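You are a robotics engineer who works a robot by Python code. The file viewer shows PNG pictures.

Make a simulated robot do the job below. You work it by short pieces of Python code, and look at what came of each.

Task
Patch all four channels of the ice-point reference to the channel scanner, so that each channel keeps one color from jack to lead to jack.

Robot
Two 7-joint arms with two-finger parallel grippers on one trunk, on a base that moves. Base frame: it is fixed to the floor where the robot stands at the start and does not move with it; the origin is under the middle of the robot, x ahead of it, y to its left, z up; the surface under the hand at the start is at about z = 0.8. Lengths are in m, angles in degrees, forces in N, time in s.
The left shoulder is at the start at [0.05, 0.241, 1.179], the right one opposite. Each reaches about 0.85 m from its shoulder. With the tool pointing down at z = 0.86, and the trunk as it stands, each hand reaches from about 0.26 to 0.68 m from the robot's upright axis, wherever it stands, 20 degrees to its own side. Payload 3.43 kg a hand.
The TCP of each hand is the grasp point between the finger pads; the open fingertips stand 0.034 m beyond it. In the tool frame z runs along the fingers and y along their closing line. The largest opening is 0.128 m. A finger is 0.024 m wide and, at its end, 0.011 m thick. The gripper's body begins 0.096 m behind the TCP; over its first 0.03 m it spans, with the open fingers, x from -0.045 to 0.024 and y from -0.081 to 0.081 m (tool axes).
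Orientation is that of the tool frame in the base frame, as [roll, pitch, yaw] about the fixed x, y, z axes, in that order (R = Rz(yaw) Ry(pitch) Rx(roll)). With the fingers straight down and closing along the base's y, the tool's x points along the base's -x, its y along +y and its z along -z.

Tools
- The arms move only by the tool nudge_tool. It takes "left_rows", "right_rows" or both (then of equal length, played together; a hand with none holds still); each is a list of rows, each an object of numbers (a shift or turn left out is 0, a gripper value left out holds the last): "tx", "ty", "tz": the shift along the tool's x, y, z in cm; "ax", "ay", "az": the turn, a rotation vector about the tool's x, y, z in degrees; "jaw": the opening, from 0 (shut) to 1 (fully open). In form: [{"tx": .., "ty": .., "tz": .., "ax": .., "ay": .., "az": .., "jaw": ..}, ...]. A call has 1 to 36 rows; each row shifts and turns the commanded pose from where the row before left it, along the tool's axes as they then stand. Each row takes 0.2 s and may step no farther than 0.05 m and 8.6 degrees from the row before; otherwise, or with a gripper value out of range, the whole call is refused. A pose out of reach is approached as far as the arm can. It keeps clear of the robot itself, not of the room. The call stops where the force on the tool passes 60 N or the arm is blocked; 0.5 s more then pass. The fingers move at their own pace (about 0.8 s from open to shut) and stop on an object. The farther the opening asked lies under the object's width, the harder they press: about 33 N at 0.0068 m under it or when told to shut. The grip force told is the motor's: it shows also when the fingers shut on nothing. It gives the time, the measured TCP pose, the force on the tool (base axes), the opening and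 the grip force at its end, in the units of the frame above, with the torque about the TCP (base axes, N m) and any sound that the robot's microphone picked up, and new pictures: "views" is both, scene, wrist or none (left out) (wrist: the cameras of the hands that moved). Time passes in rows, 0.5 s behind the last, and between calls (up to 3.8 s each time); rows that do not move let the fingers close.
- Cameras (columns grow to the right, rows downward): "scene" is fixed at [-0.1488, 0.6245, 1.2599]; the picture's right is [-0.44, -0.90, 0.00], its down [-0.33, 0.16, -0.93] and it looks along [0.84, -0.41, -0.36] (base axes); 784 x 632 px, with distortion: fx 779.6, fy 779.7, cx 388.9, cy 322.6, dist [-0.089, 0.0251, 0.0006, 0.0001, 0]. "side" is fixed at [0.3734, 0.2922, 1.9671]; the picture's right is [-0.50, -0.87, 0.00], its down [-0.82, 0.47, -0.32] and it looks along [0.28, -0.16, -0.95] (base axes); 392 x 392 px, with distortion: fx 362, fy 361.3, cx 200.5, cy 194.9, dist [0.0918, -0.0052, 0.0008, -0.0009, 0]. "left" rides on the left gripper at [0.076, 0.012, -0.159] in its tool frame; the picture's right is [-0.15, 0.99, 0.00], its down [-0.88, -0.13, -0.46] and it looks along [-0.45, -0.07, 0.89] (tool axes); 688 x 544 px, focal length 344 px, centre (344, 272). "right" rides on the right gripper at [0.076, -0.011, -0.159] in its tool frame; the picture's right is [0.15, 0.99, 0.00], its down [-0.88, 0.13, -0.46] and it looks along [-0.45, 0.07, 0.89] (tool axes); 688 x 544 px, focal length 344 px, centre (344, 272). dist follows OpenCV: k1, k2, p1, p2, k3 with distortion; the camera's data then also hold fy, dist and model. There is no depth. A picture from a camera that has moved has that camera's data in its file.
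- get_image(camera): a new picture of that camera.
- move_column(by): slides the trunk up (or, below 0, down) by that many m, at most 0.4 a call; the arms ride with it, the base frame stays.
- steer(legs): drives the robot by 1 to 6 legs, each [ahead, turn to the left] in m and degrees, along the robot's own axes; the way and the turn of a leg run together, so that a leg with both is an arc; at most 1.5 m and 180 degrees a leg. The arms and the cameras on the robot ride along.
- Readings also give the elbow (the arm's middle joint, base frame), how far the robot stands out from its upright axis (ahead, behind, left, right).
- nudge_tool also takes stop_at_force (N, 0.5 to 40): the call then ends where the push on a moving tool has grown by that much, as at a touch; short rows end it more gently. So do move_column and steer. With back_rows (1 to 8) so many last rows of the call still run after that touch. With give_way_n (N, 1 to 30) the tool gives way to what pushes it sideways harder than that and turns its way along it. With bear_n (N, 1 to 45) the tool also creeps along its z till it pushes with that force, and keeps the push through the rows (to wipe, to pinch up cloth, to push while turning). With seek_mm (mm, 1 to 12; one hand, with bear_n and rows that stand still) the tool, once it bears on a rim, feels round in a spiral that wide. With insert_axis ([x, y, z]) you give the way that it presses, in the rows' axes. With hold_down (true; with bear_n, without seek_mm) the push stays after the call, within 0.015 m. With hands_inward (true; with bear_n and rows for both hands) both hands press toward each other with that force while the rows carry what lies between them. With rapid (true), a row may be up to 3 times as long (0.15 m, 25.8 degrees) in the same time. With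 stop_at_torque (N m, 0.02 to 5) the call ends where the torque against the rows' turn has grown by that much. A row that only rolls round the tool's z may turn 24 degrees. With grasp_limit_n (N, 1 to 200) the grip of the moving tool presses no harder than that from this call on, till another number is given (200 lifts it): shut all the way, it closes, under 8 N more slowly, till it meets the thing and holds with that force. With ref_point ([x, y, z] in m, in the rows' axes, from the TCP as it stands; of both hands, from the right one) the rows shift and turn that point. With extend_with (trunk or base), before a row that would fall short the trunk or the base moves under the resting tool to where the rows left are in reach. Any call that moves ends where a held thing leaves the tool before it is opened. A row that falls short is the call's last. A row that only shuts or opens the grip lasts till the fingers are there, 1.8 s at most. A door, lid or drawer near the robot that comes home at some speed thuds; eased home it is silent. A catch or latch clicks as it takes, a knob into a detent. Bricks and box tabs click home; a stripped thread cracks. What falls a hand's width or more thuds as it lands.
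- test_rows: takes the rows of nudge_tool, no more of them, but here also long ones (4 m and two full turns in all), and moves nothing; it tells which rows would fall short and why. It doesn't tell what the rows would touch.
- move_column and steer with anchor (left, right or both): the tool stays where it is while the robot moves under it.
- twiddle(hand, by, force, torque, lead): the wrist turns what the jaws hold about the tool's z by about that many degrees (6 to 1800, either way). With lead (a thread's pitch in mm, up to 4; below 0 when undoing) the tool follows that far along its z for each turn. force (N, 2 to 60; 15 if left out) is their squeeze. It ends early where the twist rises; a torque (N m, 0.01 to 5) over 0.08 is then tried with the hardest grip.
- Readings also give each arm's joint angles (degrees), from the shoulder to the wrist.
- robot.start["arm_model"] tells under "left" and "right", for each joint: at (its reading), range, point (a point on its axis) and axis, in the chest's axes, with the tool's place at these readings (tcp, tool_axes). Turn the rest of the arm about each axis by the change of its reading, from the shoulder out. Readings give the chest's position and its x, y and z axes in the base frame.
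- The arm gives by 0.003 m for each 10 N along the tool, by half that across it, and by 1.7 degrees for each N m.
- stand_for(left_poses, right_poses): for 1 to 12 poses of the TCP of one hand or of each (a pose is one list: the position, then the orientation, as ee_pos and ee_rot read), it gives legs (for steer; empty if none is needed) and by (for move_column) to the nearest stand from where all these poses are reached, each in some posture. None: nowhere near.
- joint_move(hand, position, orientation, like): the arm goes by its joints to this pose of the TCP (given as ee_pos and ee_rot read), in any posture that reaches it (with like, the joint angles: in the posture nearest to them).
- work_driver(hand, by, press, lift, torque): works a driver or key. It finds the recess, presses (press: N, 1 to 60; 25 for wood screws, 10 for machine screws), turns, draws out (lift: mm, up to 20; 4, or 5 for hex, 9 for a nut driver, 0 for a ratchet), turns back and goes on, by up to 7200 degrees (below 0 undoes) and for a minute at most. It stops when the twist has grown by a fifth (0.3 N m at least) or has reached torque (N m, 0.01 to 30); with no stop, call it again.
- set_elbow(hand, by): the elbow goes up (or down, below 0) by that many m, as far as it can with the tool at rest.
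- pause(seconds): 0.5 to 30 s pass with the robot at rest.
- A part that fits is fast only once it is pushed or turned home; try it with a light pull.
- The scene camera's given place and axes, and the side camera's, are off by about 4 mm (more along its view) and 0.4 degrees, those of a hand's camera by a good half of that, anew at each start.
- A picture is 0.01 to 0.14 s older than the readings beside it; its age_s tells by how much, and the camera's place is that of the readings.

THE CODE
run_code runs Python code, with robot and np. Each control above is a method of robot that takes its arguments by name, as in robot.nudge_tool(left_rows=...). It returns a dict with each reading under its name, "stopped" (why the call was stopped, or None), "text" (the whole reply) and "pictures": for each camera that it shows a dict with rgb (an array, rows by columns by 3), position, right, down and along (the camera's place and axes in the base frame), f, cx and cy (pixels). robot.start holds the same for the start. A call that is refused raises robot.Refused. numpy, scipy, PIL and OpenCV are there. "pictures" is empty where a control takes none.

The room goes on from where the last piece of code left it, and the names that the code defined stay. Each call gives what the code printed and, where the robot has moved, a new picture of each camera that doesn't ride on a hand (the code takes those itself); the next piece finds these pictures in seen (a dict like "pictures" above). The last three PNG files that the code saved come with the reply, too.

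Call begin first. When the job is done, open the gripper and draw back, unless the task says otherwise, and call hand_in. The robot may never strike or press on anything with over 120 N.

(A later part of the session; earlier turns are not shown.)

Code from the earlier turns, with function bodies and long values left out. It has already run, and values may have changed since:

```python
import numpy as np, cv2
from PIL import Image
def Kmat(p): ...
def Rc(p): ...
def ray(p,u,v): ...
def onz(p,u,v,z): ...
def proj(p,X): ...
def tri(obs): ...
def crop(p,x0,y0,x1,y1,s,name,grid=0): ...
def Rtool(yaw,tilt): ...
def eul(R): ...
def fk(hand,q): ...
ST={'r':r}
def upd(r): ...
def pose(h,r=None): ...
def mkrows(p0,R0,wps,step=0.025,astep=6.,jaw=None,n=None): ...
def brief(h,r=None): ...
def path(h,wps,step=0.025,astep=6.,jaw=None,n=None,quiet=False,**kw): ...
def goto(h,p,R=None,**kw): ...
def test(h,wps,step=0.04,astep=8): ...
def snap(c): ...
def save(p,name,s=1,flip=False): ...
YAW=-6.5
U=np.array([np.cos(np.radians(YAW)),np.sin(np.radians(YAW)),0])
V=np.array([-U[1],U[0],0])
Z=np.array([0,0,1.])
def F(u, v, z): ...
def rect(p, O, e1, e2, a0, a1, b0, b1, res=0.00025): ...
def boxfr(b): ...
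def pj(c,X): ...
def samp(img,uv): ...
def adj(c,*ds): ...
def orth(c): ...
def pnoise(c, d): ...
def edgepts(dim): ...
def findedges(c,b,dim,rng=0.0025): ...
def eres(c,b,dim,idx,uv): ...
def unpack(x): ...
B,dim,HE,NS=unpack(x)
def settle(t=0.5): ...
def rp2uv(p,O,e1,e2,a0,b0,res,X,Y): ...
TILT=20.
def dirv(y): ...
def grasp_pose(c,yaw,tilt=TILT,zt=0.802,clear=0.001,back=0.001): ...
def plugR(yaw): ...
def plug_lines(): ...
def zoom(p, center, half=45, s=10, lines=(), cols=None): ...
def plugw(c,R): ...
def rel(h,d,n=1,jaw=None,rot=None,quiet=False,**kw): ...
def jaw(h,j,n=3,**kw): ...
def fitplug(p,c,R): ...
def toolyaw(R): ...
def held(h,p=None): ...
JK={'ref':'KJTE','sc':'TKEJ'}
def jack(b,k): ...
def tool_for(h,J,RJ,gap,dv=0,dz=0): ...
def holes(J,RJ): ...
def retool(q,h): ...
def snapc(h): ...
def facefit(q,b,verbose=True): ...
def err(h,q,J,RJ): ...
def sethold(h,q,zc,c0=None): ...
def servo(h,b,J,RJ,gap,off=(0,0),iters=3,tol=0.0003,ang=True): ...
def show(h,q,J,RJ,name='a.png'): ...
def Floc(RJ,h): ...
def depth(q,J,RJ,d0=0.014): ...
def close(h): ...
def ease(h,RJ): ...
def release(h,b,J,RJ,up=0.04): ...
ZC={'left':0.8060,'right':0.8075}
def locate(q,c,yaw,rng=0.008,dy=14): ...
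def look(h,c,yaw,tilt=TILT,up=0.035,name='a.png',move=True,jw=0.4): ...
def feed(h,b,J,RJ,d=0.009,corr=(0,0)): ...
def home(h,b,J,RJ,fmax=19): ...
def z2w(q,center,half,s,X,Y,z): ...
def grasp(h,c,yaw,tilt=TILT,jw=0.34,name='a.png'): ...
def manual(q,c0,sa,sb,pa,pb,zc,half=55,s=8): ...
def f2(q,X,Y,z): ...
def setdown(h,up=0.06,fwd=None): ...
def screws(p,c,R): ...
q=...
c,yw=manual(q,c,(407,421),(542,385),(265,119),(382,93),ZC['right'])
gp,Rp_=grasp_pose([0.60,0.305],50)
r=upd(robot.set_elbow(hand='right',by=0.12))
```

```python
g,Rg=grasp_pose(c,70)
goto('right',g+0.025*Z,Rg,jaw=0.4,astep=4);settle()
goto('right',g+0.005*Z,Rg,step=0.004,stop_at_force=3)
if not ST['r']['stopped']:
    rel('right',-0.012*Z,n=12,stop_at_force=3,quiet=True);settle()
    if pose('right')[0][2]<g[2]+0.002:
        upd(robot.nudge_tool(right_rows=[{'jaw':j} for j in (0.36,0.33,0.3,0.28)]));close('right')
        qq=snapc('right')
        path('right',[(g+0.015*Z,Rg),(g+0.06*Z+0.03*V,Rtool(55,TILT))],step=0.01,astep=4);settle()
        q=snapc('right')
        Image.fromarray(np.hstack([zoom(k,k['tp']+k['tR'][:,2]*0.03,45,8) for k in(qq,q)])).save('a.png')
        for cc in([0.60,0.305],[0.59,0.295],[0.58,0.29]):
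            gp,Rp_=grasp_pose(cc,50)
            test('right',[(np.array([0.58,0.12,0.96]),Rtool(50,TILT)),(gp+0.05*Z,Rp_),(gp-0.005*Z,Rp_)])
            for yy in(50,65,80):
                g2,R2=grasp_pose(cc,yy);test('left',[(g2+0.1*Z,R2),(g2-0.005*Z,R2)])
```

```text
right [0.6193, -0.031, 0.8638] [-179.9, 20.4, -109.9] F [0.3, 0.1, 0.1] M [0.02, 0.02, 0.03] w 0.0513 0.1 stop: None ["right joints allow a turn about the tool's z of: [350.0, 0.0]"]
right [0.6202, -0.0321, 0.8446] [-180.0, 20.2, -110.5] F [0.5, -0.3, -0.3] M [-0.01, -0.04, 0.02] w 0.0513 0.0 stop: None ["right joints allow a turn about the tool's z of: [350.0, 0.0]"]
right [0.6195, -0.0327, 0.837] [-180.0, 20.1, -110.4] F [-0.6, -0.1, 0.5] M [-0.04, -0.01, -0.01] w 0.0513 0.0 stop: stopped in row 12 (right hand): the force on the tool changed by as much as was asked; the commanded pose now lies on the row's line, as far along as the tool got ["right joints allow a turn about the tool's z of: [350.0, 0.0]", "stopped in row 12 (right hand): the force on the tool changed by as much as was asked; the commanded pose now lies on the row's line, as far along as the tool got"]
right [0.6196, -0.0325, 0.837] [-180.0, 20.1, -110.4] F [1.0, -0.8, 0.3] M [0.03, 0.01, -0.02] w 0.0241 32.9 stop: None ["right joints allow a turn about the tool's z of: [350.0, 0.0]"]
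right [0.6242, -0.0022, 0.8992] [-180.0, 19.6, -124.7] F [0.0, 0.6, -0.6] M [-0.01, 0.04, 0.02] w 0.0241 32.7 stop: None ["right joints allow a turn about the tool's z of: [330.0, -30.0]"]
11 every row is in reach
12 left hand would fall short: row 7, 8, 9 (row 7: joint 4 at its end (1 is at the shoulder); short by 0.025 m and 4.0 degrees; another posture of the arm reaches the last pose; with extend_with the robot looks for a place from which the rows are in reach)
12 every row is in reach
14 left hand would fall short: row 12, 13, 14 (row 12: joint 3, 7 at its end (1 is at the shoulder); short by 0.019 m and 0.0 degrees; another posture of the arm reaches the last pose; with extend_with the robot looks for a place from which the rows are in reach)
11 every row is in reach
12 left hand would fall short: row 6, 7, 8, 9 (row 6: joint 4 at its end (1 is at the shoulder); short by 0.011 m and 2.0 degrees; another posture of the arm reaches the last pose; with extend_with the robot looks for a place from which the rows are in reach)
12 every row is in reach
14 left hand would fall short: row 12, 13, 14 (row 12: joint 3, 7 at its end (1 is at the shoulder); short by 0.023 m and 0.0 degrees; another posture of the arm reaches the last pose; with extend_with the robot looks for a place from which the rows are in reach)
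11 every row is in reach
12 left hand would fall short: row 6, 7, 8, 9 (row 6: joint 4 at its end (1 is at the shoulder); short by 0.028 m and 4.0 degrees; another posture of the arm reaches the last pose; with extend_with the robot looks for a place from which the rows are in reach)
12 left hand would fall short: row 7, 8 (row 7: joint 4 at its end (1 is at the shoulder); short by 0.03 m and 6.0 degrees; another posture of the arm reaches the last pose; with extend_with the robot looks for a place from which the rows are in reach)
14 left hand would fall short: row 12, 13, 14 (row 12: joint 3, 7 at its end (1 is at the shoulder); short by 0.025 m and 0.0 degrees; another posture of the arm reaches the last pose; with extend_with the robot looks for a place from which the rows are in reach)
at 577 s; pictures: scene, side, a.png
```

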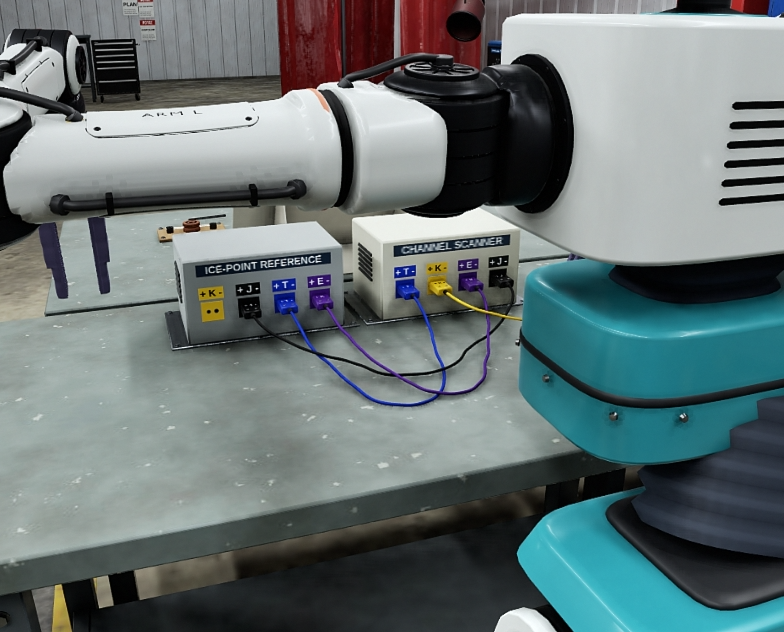

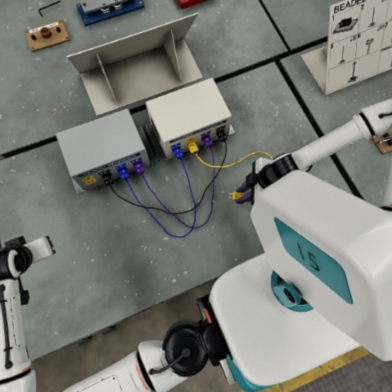

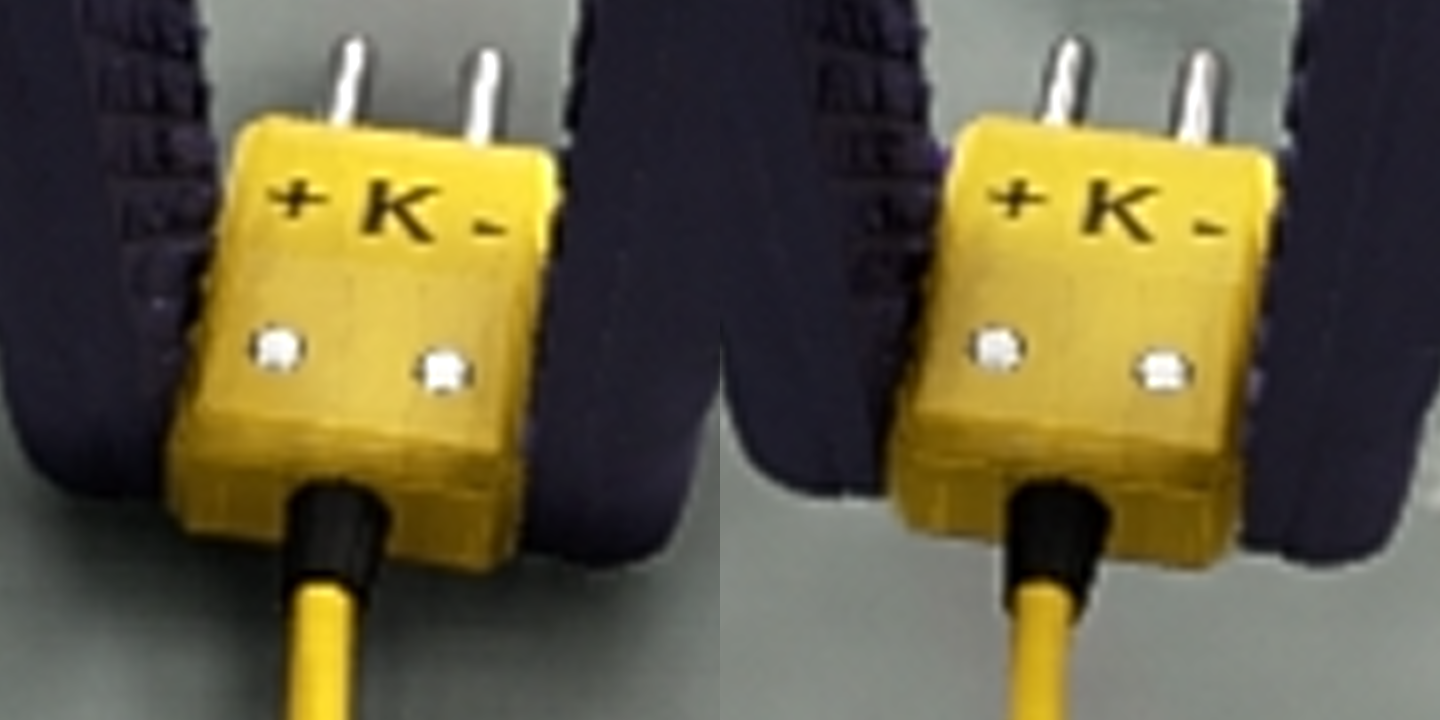

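```python
gp,Rp_=grasp_pose([0.60,0.305],42)
w=[(np.array([0.57,0.10,0.93]),Rtool(50,TILT)),(np.array([0.545,0.25,0.89]),Rtool(45,TILT)),(gp+0.025*Z,Rp_),(gp+0.006*Z,Rp_)]
t=test('right',w+[(gp-0.005*Z,Rp_)])
if 'every row' in t['text']:
    path('right',w,step=0.01,astep=3);settle()
    save(snapc('right'),'a.png',1.5,True)
```

```text
11 right hand would fall short: row 10, 11 (row 10: the arm would meet the robot's body; short by 0.018 m and 0.0 degrees; no clear posture reaches the last pose from here; it does with the base -0.1 m ahead and 0.0 to the left; it does with the tool turned by [0.0, 15.0, 4.0] degrees about the base axes; with extend_with the robot looks for a place from which the rows are in reach)
at 577 s; pictures: scene, side
```

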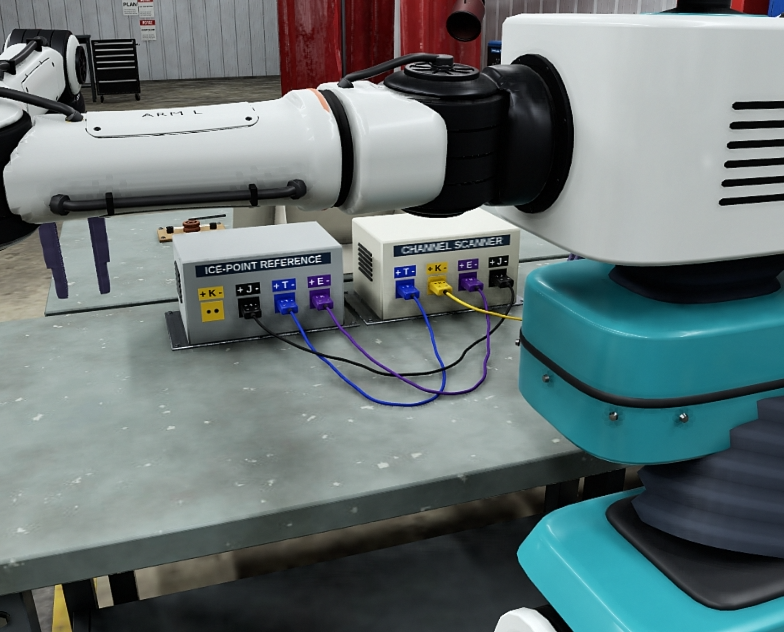

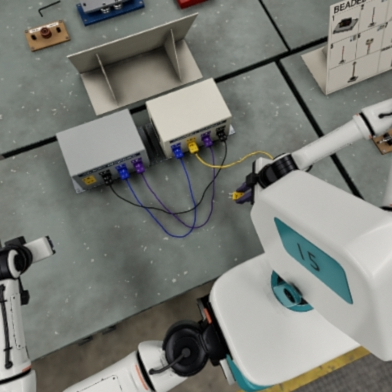

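```python
r=upd(robot.steer(legs=[[-0.07,0]]));print(r['robot x, y, heading'],r['stopped']);brief('right')
ok=None
for cc,yy in(([0.61,0.32],42),([0.60,0.305],42),([0.59,0.30],48)):
    gp,Rp_=grasp_pose(cc,yy)
    w=[(np.array([0.54,0.12,0.92]),Rtool(50,TILT)),(np.array([0.53,0.25,0.885]),Rtool(45,TILT)),(gp+0.025*Z,Rp_),(gp+0.006*Z,Rp_)]
    t=test('right',w+[(gp-0.005*Z,Rp_),(gp+0.05*Z,Rp_)])
    if 'every row' in t['text']: ok=cc;break
if ok:
    path('right',w,step=0.01,astep=3);settle()
    save(snapc('right'),'a.png',1.5,True)
```

```text
[0.2007, 0.1195, -6.5] None
right [0.5553, 0.0041, 0.8989] [-180.0, 19.7, -124.6] F [-1.0, -0.2, -1.1] M [0.0, -0.01, 0.0] w 0.0241 32.4 stop: None []
14 right hand would fall short: row 10, 11, 12 (row 10: the arm would meet the robot's body; short by 0.008 m and 0.0 degrees; no clear posture reaches the last pose from here; it does with the tool turned by [10.0, 9.0, 5.0] degrees about the base axes; with extend_with the robot looks for a place from which the rows are in reach)
13 every row is in reach
right [0.5909, 0.2961, 0.8443] [179.9, 20.1, -137.9] F [0.4, 0.5, 0.0] M [-0.02, 0.0, -0.01] w 0.0241 32.7 stop: None ["right joints allow a turn about the tool's z of: [100.0, -40.0]"]
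at 587 s; pictures: scene, side, a.png
```

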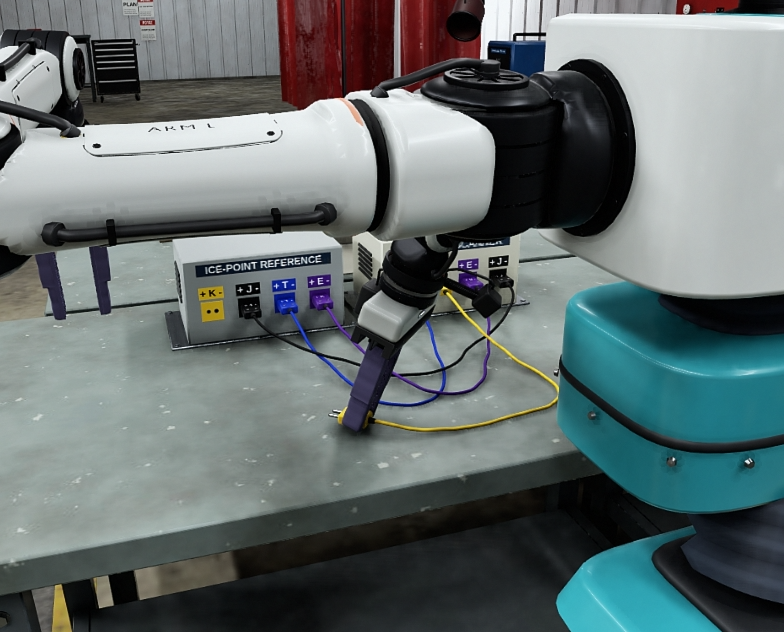

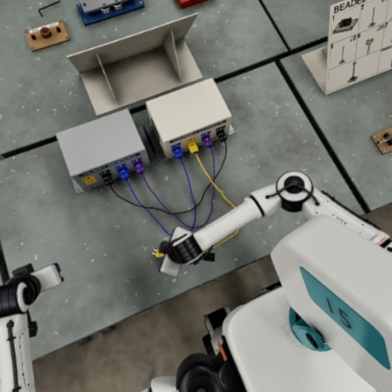

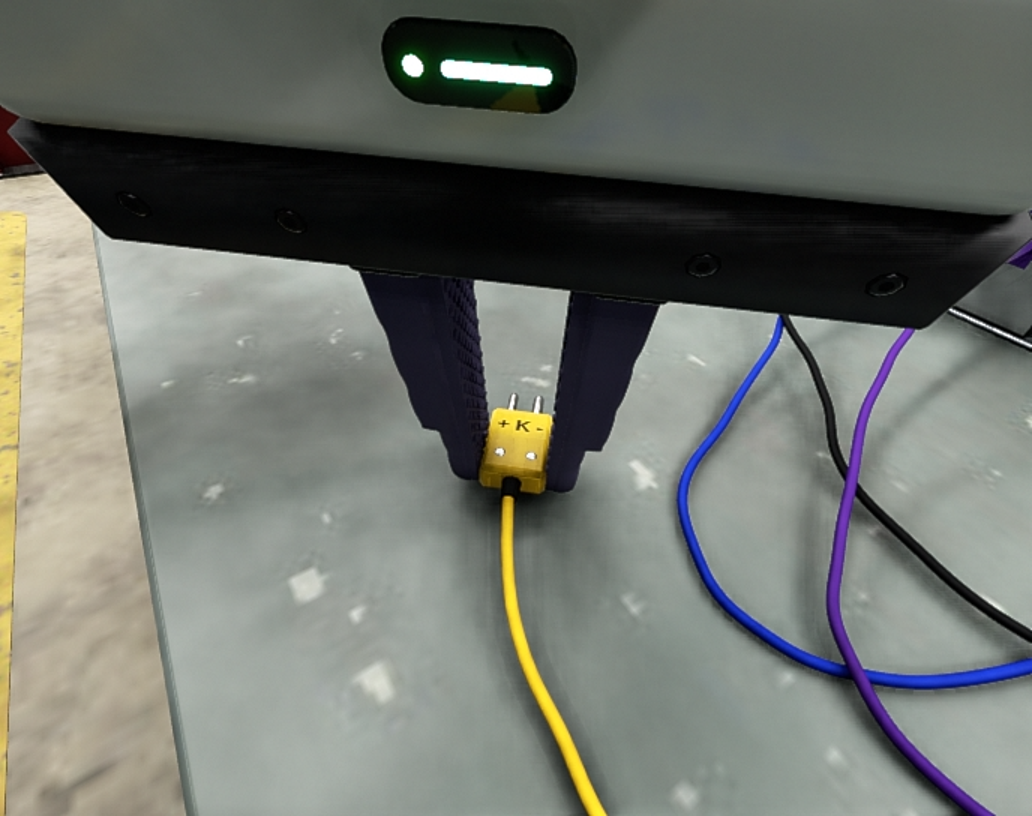

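```python
q=setdown('right',up=0.05)
c0=np.array([0.60,0.305,ZC['right']]);qy=q
Image.fromarray(zoom(q,c0,55,8)).save('a.png')
w=[(np.array([0.58,0.2,0.97]),Rtool(35,TILT)),(np.array([0.62,-0.22,1.0]),Rtool(YAW,TILT))]
test('right',w);path('right',w,astep=5)
```

```text
right [0.5916, 0.2949, 0.8357] [179.9, 20.1, -137.9] F [0.2, -0.7, 0.3] M [0.02, -0.03, -0.05] w 0.0241 33.2 stop: stopped in row 11 (right hand): the force on the tool changed by as much as was asked; the commanded pose now lies on the row's line, as far along as the tool got ["right joints allow a turn about the tool's z of: [100.0, -40.0]", "stopped in row 11 (right hand): the force on the tool changed by as much as was asked; the commanded pose now lies on the row's line, as far along as the tool got"]
right [0.5915, 0.295, 0.8357] [179.9, 20.0, -138.3] F [-0.9, -0.2, -0.3] M [-0.03, 0.0, -0.02] w 0.0432 0.0 stop: None ["right joints allow a turn about the tool's z of: [100.0, -40.0]"]
right [0.5909, 0.2959, 0.8864] [179.9, 20.0, -138.3] F [0.1, 0.2, 0.4] M [0.01, 0.01, -0.01] w 0.0432 0.0 stop: None ["right joints allow a turn about the tool's z of: [120.0, -40.0]"]
15 every row is in reach
right [0.6228, -0.2185, 1.0009] [179.9, 19.9, 173.6] F [-0.6, 0.5, -0.5] M [0.0, 0.0, -0.03] w 0.0432 0.1 stop: None ["right joints allow a turn about the tool's z of: [300.0, -40.0]"]
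at 600 s; pictures: scene, side, a.png
```

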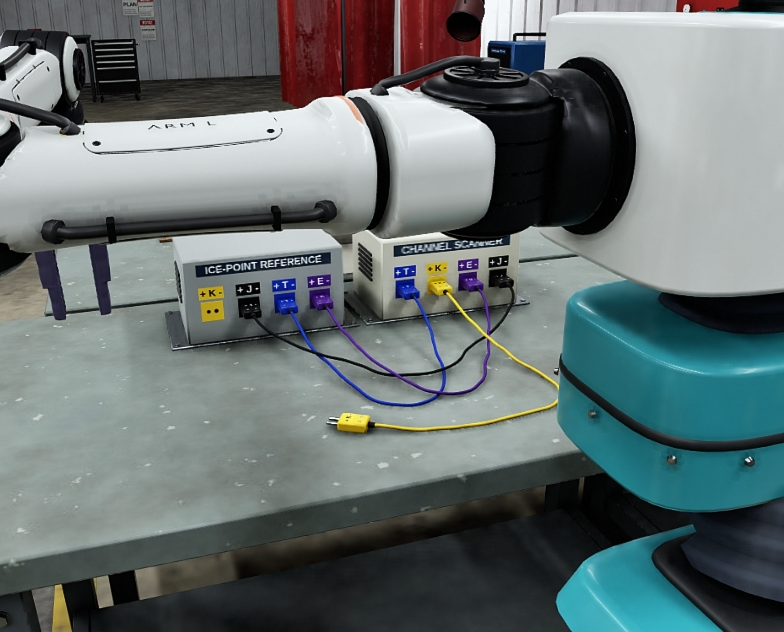

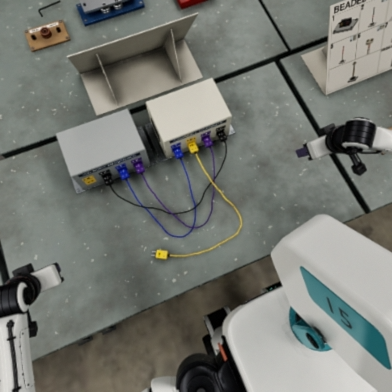

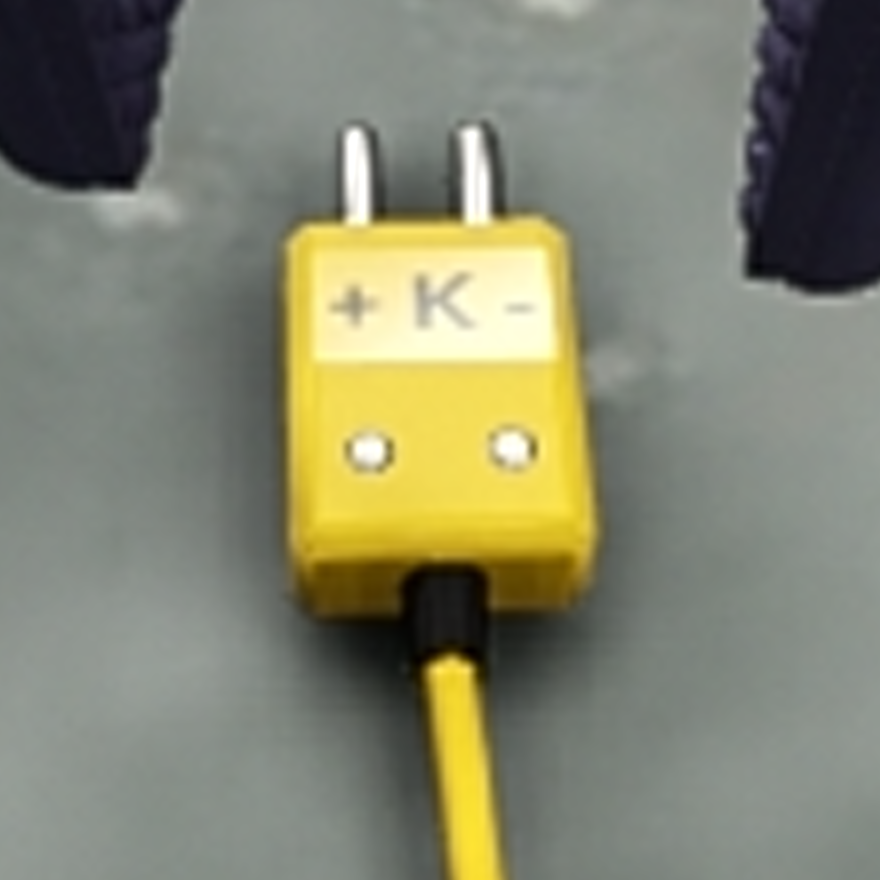

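```python
c,yw=manual(qy,c0,(369,452),(512,447),(355,125),(473,125),ZC['right'])
c[2]=ZC['left'];g,Rg=grasp_pose(c,yw)
J,RJ=jack('ref','K')
t=test('left',[(g+0.1*Z,Rg),(g-0.005*Z,Rg),(g+0.06*Z,Rg),(np.array([0.72,0.40,0.98]),Rtool(20,TILT))])
test('left',[tool_for('left',J,RJ,0.03),tool_for('left',J,RJ,-0.04)])
if 'every row' in t['text']:
    goto('left',g+0.1*Z,Rg,jaw=0.4,astep=5);goto('left',g+0.035*Z,Rg);settle()
    q=snapc('left');c,sp,d=fitplug(q,c,plugR(yw));print(c,sp,d)
    Image.fromarray(zoom(q,c,55,8,plugw(c,plugR(yw)))).save('b.png')
    if abs(sp-0.0118)<0.0005 and abs(d)<3: pg=grasp('left',c,yw,jw=0.32)
```

```text
[0.6011 0.3074 0.8075] 52.88641334500772 0.04109137430220663 0.011898023884276793 -0.21149919503293463
18 every row is in reach
9 every row is in reach
left [0.5936, 0.2972, 0.939] [179.8, 20.2, -127.2] F [-0.5, -0.6, 0.6] M [-0.03, 0.03, -0.02] w 0.0511 0.1 stop: None ["left joints allow a turn about the tool's z of: [310.0, -30.0]"]
left [0.5929, 0.2976, 0.8748] [179.8, 19.7, -127.3] F [0.5, 0.2, -0.2] M [0.03, 0.01, 0.01] w 0.0511 0.0 stop: None ["left joints allow a turn about the tool's z of: [320.0, -30.0]"]
[0.6027 0.3082 0.8048] 0.011727844266571532 -0.08681975317162767
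refit [-1.7 -0.8  0. ] 11.74 0.2
left [0.5938, 0.2971, 0.842] [-180.0, 20.2, -127.2] F [0.0, -0.1, -0.2] M [-0.04, -0.01, 0.0] w 0.0413 0.1 stop: None ["left joints allow a turn about the tool's z of: [330.0, -30.0]"]
left [0.5942, 0.2973, 0.8351] [-180.0, 20.2, -127.3] F [-0.5, 0.8, 1.0] M [0.0, -0.01, 0.02] w 0.0413 0.0 stop: stopped in row 10 (left hand): the force on the tool changed by as much as was asked; the commanded pose now lies on the row's line, as far along as the tool got ["left joints allow a turn about the tool's z of: [330.0, -40.0]", "stopped in row 10 (left hand): the force on the tool changed by as much as was asked; the commanded pose now lies on the row's line, as far along as the tool got"]
touch: cam tcp [0.5956 0.2974 0.8357] [0.5942 0.2973 0.8351]
left [0.5944, 0.2974, 0.8355] [-179.8, 19.8, -127.1] F [0.7, 0.6, 0.6] M [-0.01, -0.01, -0.02] w 0.0243 31.7 stop: None ["left joints allow a turn about the tool's z of: [330.0, -40.0]"]
hold [-2.04  0.99 35.17] screws 11.9 0.41
at 614 s; pictures: scene, side, b.png, a.png
```

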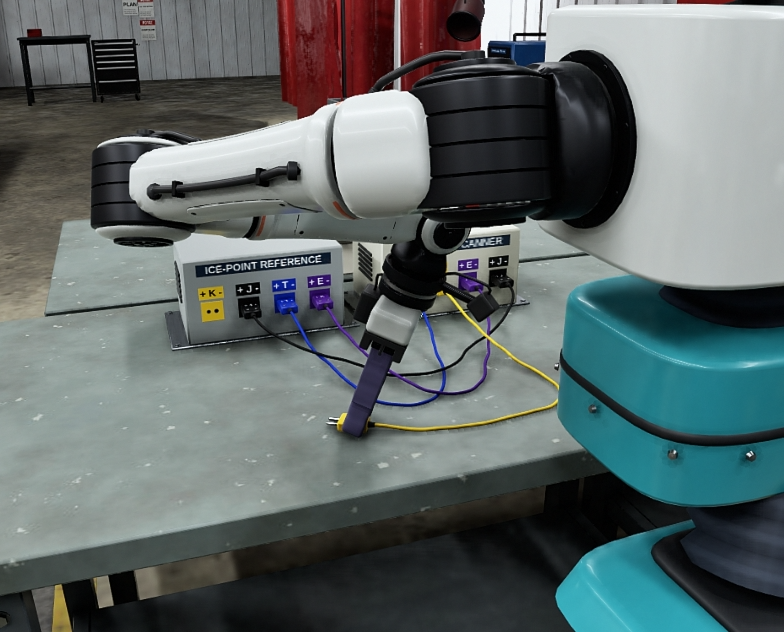

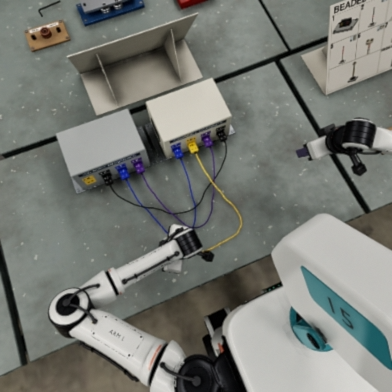

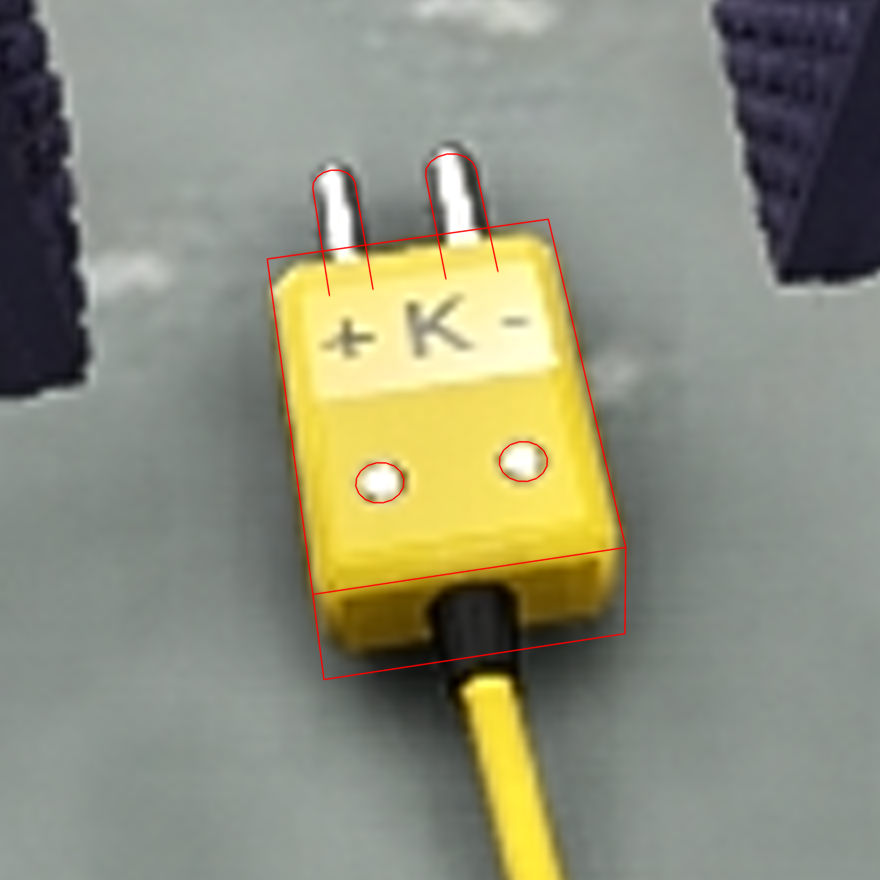

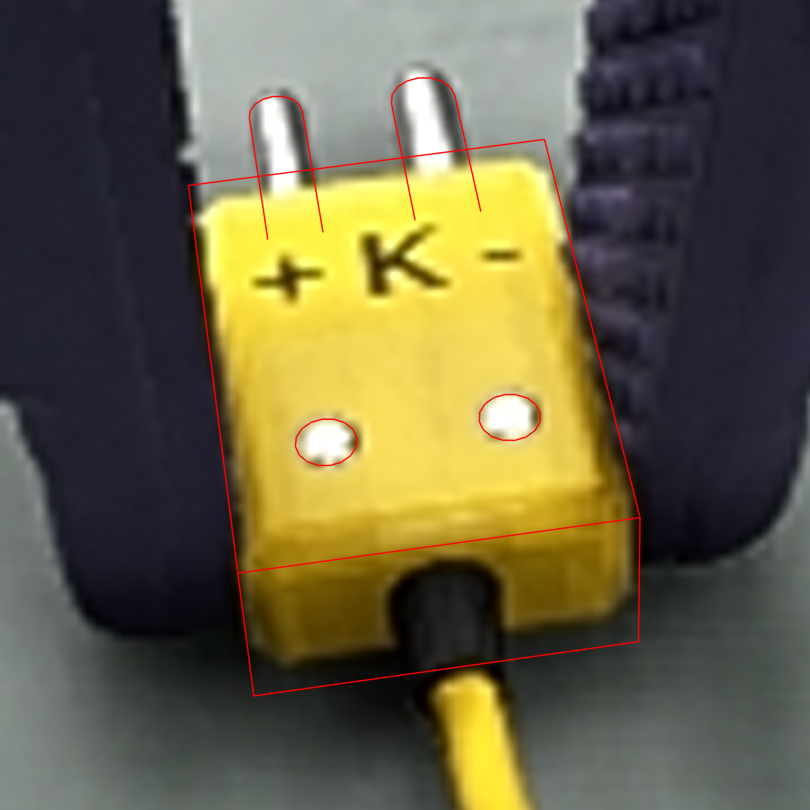

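```python
p0,R0=pose('left')
w=[(p0+0.06*Z,R0),(np.array([0.66,0.44,1.04]),Rtool(25,TILT))]
test('left',w);path('left',w,step=0.012,astep=4);settle()
s1=snap('scene');crop(s1,120,200,600,480,2,'a.png')
r=upd(robot.steer(legs=[[0.06,0]]));print(r['robot x, y, heading'],r['stopped']);brief('left')
t1,R1=tool_for('left',J,RJ,0.012)
w=[(t1-0.04*U+0.11*Z+0.02*V,R1),(t1-0.015*U+0.03*Z,R1)]
t=test('left',w+[(t1,R1),tool_for('left',J,RJ,-0.04)])
if 'every row' in t['text']:
    path('left',w,step=0.01,astep=4);settle();save(snapc('left'),'b.png',1.5,True)
```

```text
8 every row is in reach
left [0.6592, 0.4403, 1.0413] [179.8, 19.9, -155.0] F [-0.2, 0.7, -0.2] M [-0.02, -0.01, 0.02] w 0.0243 31.8 stop: None ["left joints allow a turn about the tool's z of: [250.0, -90.0]"]
[0.2575, 0.1152, -6.5] None
left [0.7185, 0.4341, 1.0419] [179.7, 20.1, -155.0] F [-0.6, -0.2, -0.9] M [0.01, 0.03, 0.0] w 0.0243 31.8 stop: None []
10 every row is in reach
left [0.8492, 0.4027, 0.9139] [-179.7, 19.7, 173.6] F [0.6, -0.3, 0.4] M [-0.01, 0.01, -0.03] w 0.0242 32.0 stop: None ["left joints allow a turn about the tool's z of: [210.0, -140.0]"]
at 626 s; pictures: scene, side, a.png, b.png
```

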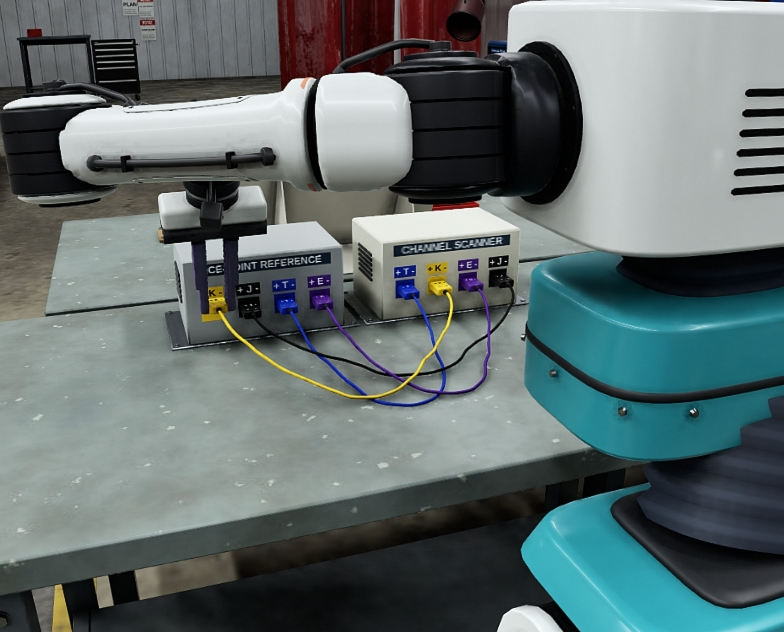

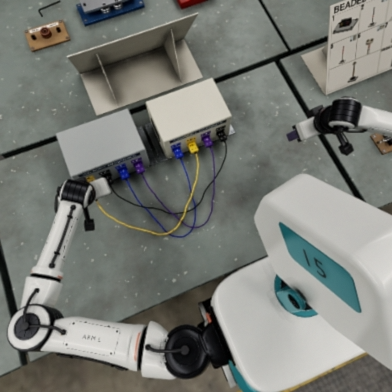

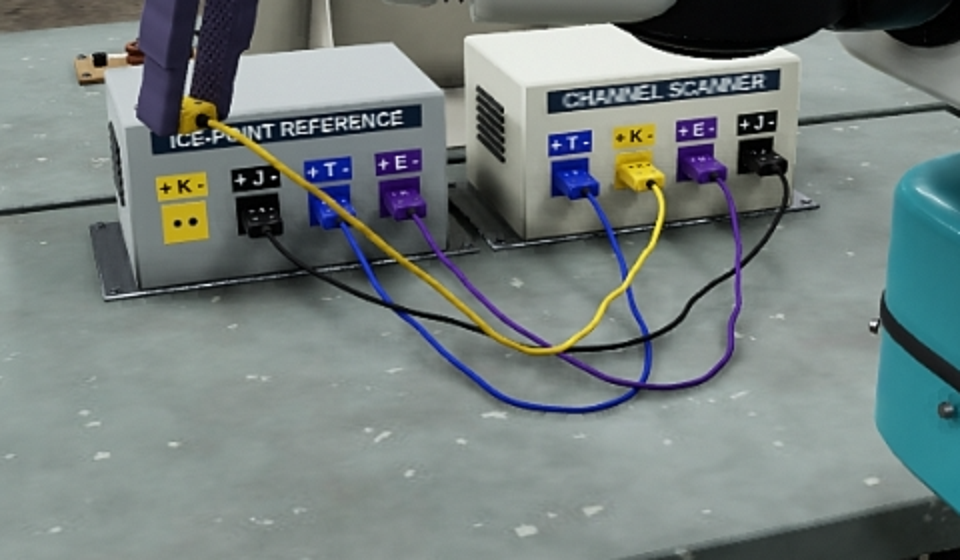

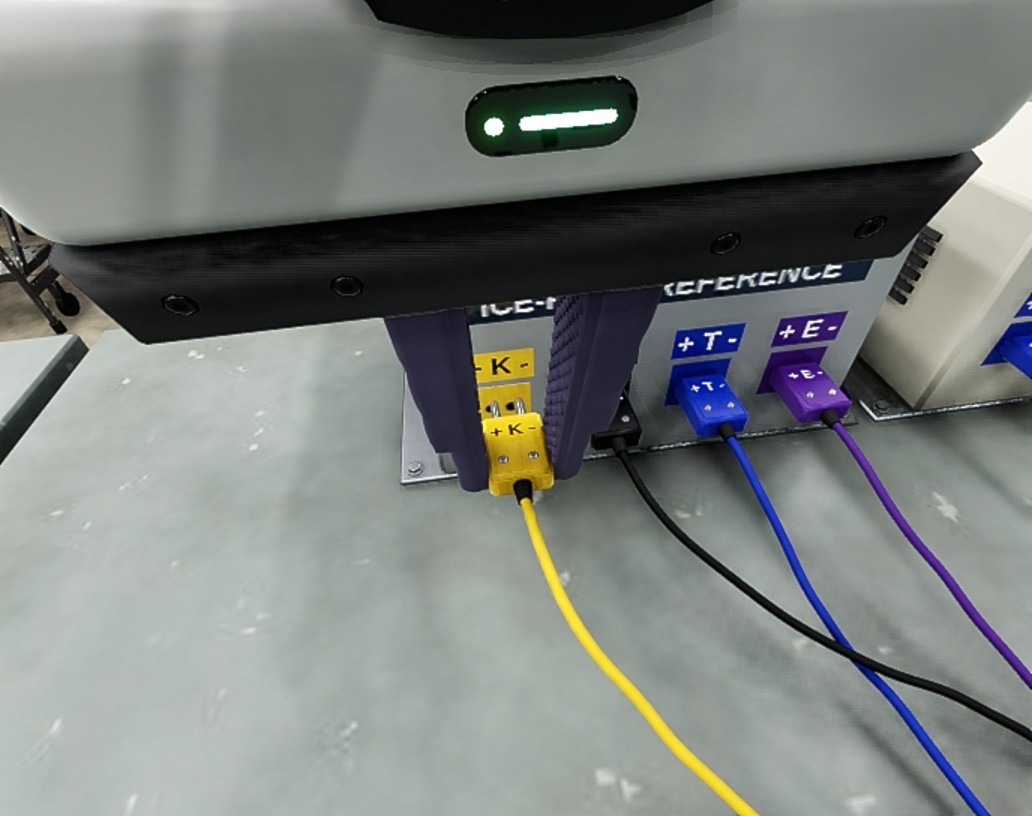

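```python
goto('left',t1,R1,step=0.008,stop_at_force=6);settle()
q=servo('left','ref',J,RJ,0.003,iters=3,tol=0.0005);show('left',q,J,RJ,'b.png')
e,a=err('left',q,J,RJ)
if np.abs(e[1:]).max()<0.001:
    q,e,f=feed('left','ref',J,RJ,corr=(-e[1],-e[2]))
    if e[0]>0.003: q,e,f=home('left','ref',J,RJ)
```

```text
left [0.8658, 0.4016, 0.8851] [-179.7, 19.5, 173.0] F [0.5, -0.6, -1.2] M [-0.01, -0.02, -0.01] w 0.0242 31.7 stop: None ["left joints allow a turn about the tool's z of: [200.0, -140.0]"]
fit [ 0.14 -0.52  0.22] [ 0.06 -0.05 -0.03] inl 88 / 97
tip u,v,z mm [-10.66  -0.71   0.92] roll,pitch,yaw [-0.05  0.04 -0.23]
fit [ 0.47 -0.47  0.04] [0.03 0.02 0.09] inl 88 / 98
tip u,v,z mm [-3.36  0.04 -0.14] roll,pitch,yaw [-0.04  0.02 -0.17]
tip u,v,z mm [-3.36  0.04 -0.14] roll,pitch,yaw [-0.04  0.02 -0.17]
left [0.8797, 0.4011, 0.8852] [-179.9, 19.8, 173.2] F [-4.1, 2.1, 2.3] M [0.09, 0.0, 0.07] w 0.0242 31.8 stop: None ["left joints allow a turn about the tool's z of: [200.0, -140.0]"]
F uvz [-4.2  0.9  3. ] M [ 0.05 -0.03  0.07]
fit [ 0.78 -0.28  0.78] [ 0.12 -0.06 -0.05] inl 93 / 101
tip u,v,z mm [ 4.3  -0.13  0.81] roll,pitch,yaw [ 0.01  0.1  -0.18]
tip [7.06 0.01 1.02] F [-4.2  1.9  0.6] pitch 0.24
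tip [ 8.6  -0.02  0.88] F [-6.8  0.9  2.3] pitch 0.5
tip [ 9.68 -0.01  0.83] F [-10.5   0.5   3.1] pitch 0.71
tip [13.44 -0.23  0.59] F [-8.8  1.   1.7] pitch 0.68
tip [14.54 -0.4   0.31] F [-13.3   0.6   1.3] pitch 0.72
tip [14.53 -0.38  0.31] F [-18.8   0.7   2.7] pitch 0.99
tip [14.73 -0.4  -0.05] F [-27.1  -0.2   4.9] pitch 1.45
left [0.891, 0.3995, 0.8864] [179.9, 18.5, 173.2] F [-24.8, 2.7, 3.8] M [0.04, 0.37, 0.03] w 0.0243 31.4 stop: None ["left joints allow a turn about the tool's z of: [200.0, -140.0]"]
plug depth mm 15.56 v -0.28 screws 12.09 -1.2
at 641 s; pictures: scene, side, b.png, a.png
```

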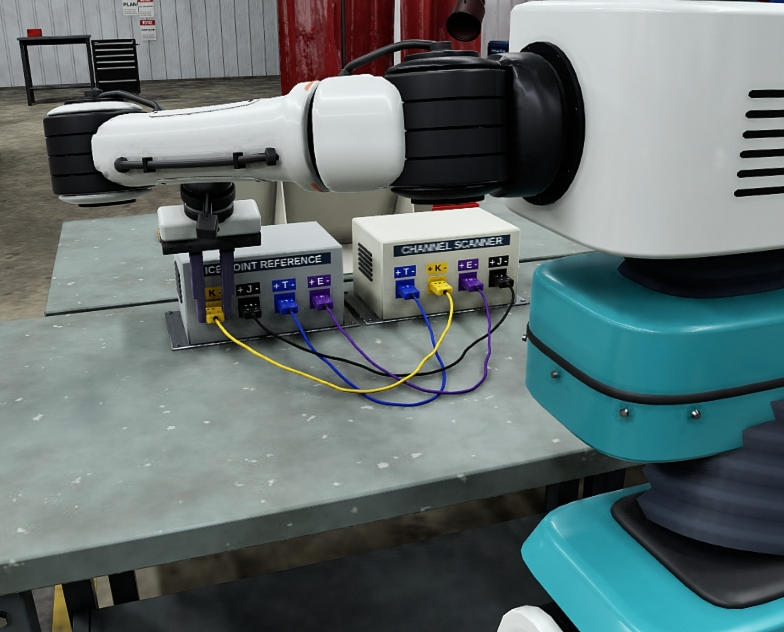

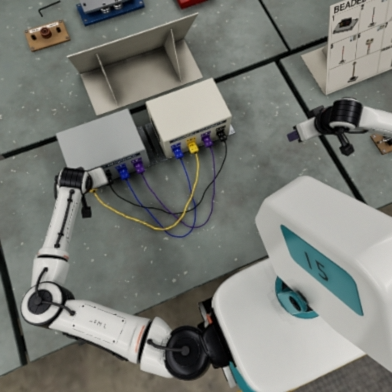

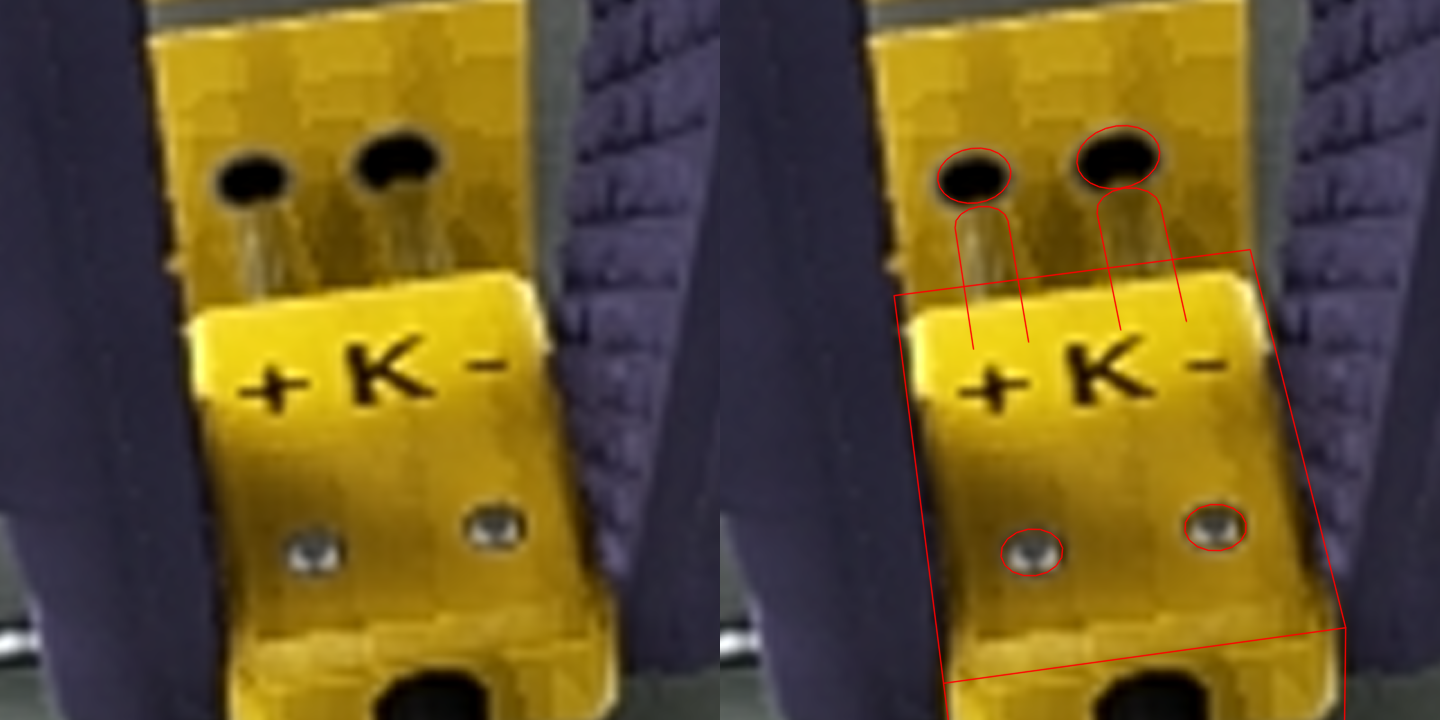

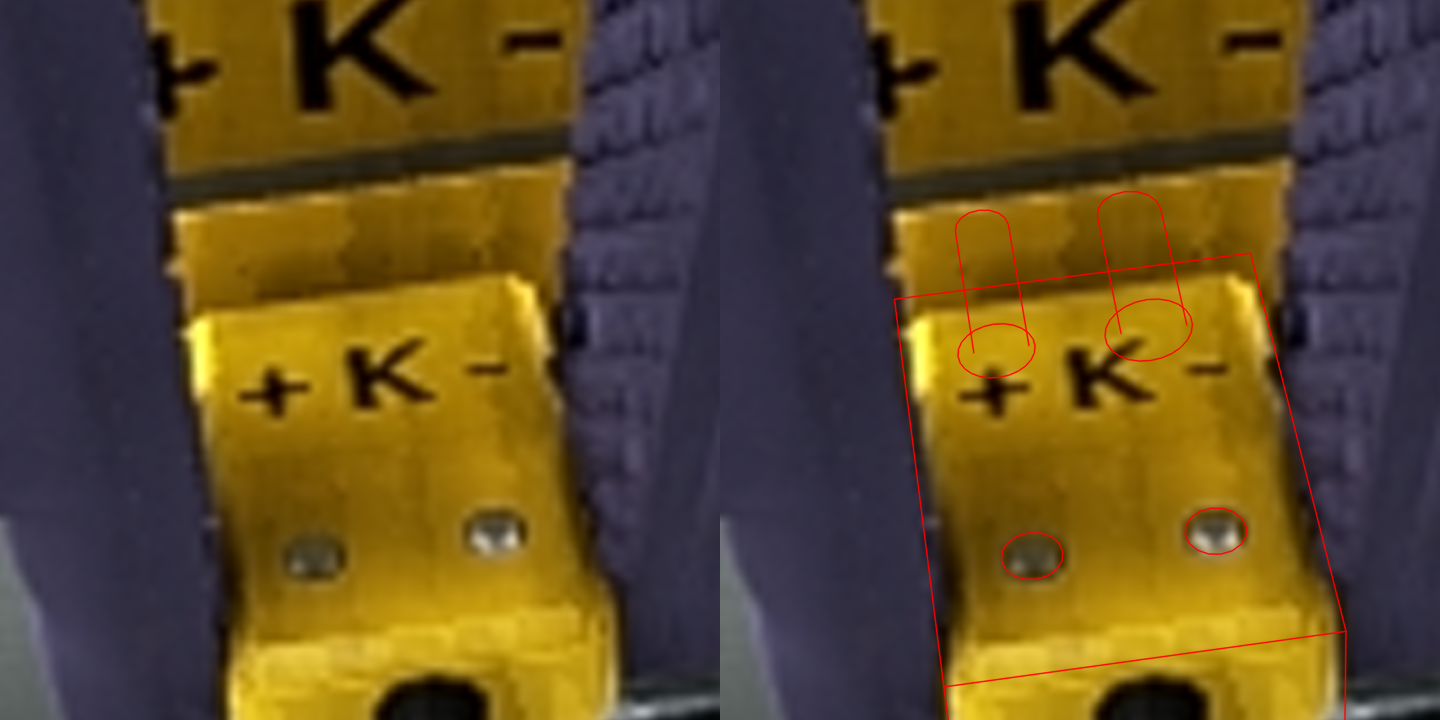

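```python
q=release('left','ref',J,RJ)
rel('left',0.07*Z,n=5)
FIN={}
for h,b,v in(('left','ref',0.156),('right','sc',-0.146)):
    Rv=Rtool(YAW,14);pt=F(0.0,v,1.0)
    w=[(np.r_[pose(h)[0][:2],1.0],None),(pt,Rv)]
    t=test(h,w)
    if 'every row' not in t['text']: continue
    path(h,w,jaw=1.0,step=0.02);settle(1.0)
    q=facefit(snapc(h),b);FIN[b]=q
    for k in JK[b]:
        print(b,k,end=' ');depth(q,*jack(b,k))
    O,u,v_=boxfr(B[b])
    Image.fromarray(rect(q,O+0.0063*Z,-v_,-u,-0.115,0.115,-0.02,0.06,0.00016)).save(b+'.png')
    if h=='left': goto(h,F(-0.12,0.28,1.03),Rtool(YAW,TILT))
```

```text
F uvz [-2.1  1.3 -2.8] M [0.03 0.12 0.05]
left [0.8913, 0.3978, 0.8864] [-179.8, 20.2, 173.3] F [-0.1, 0.4, -0.1] M [0.03, 0.0, -0.01] w 0.0339 0.1 stop: None ["left joints allow a turn about the tool's z of: [200.0, -140.0]"]
plug depth mm 14.52 v 0.02 screws 12.01 -0.7
left [0.8832, 0.3999, 0.9264] [-179.8, 20.2, 173.3] F [-0.2, 0.2, -0.7] M [0.01, -0.02, 0.01] w 0.0339 0.1 stop: None ["left joints allow a turn about the tool's z of: [200.0, -140.0]"]
plug depth mm 14.48 v -0.08 screws 11.87 -0.4
left [0.8836, 0.3999, 0.9974] [-179.9, 20.2, 173.1] F [0.8, 0.1, 0.5] M [0.0, 0.02, 0.01] w 0.0339 0.0 stop: None ["left joints allow a turn about the tool's z of: [200.0, -140.0]"]
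4 every row is in reach
left [0.913, 0.3167, 0.9981] [179.9, 13.6, 173.6] F [0.4, -0.4, 0.8] M [0.0, 0.01, 0.0] w 0.1279 0.1 stop: None ["left joints allow a turn about the tool's z of: [200.0, -140.0]"]
fit [-0.23 -0.02  0.14] [ 0.    0.08 -0.09] inl 126 / 129
ref K plug depth mm 14.61 v -0.11 screws 11.86 -0.1
ref J plug depth mm 14.41 v 0.3 screws 11.96 -0.3
ref T plug depth mm 14.37 v 0.0 screws 11.8 0.1
ref E plug depth mm 14.55 v 0.12 screws 12.0 0.1
left [0.8073, 0.4539, 1.03] [-179.7, 20.0, 173.5] F [-0.1, -0.1, 1.2] M [0.01, 0.0, -0.02] w 0.1279 0.1 stop: None ["left joints allow a turn about the tool's z of: [200.0, -140.0]"]
9 every row is in reach
right [0.8788, 0.0149, 1.0004] [-179.8, 14.0, 173.2] F [-0.4, -0.3, 0.6] M [-0.02, 0.01, -0.01] w 0.128 0.0 stop: None ["right joints allow a turn about the tool's z of: [310.0, -40.0]"]
fit [-0.77 -0.8  -0.49] [-0.   -0.01 -0.04] inl 107 / 113
sc T plug depth mm 14.44 v 0.3 screws 11.82 -0.0
sc K plug depth mm 14.5 v 0.01 screws 11.95 0.4
sc E plug depth mm 14.32 v 0.1 screws 11.71 -0.1
sc J plug depth mm 14.48 v 0.36 screws 11.89 0.2
at 661 s; pictures: scene, side, ref.png, sc.png
```

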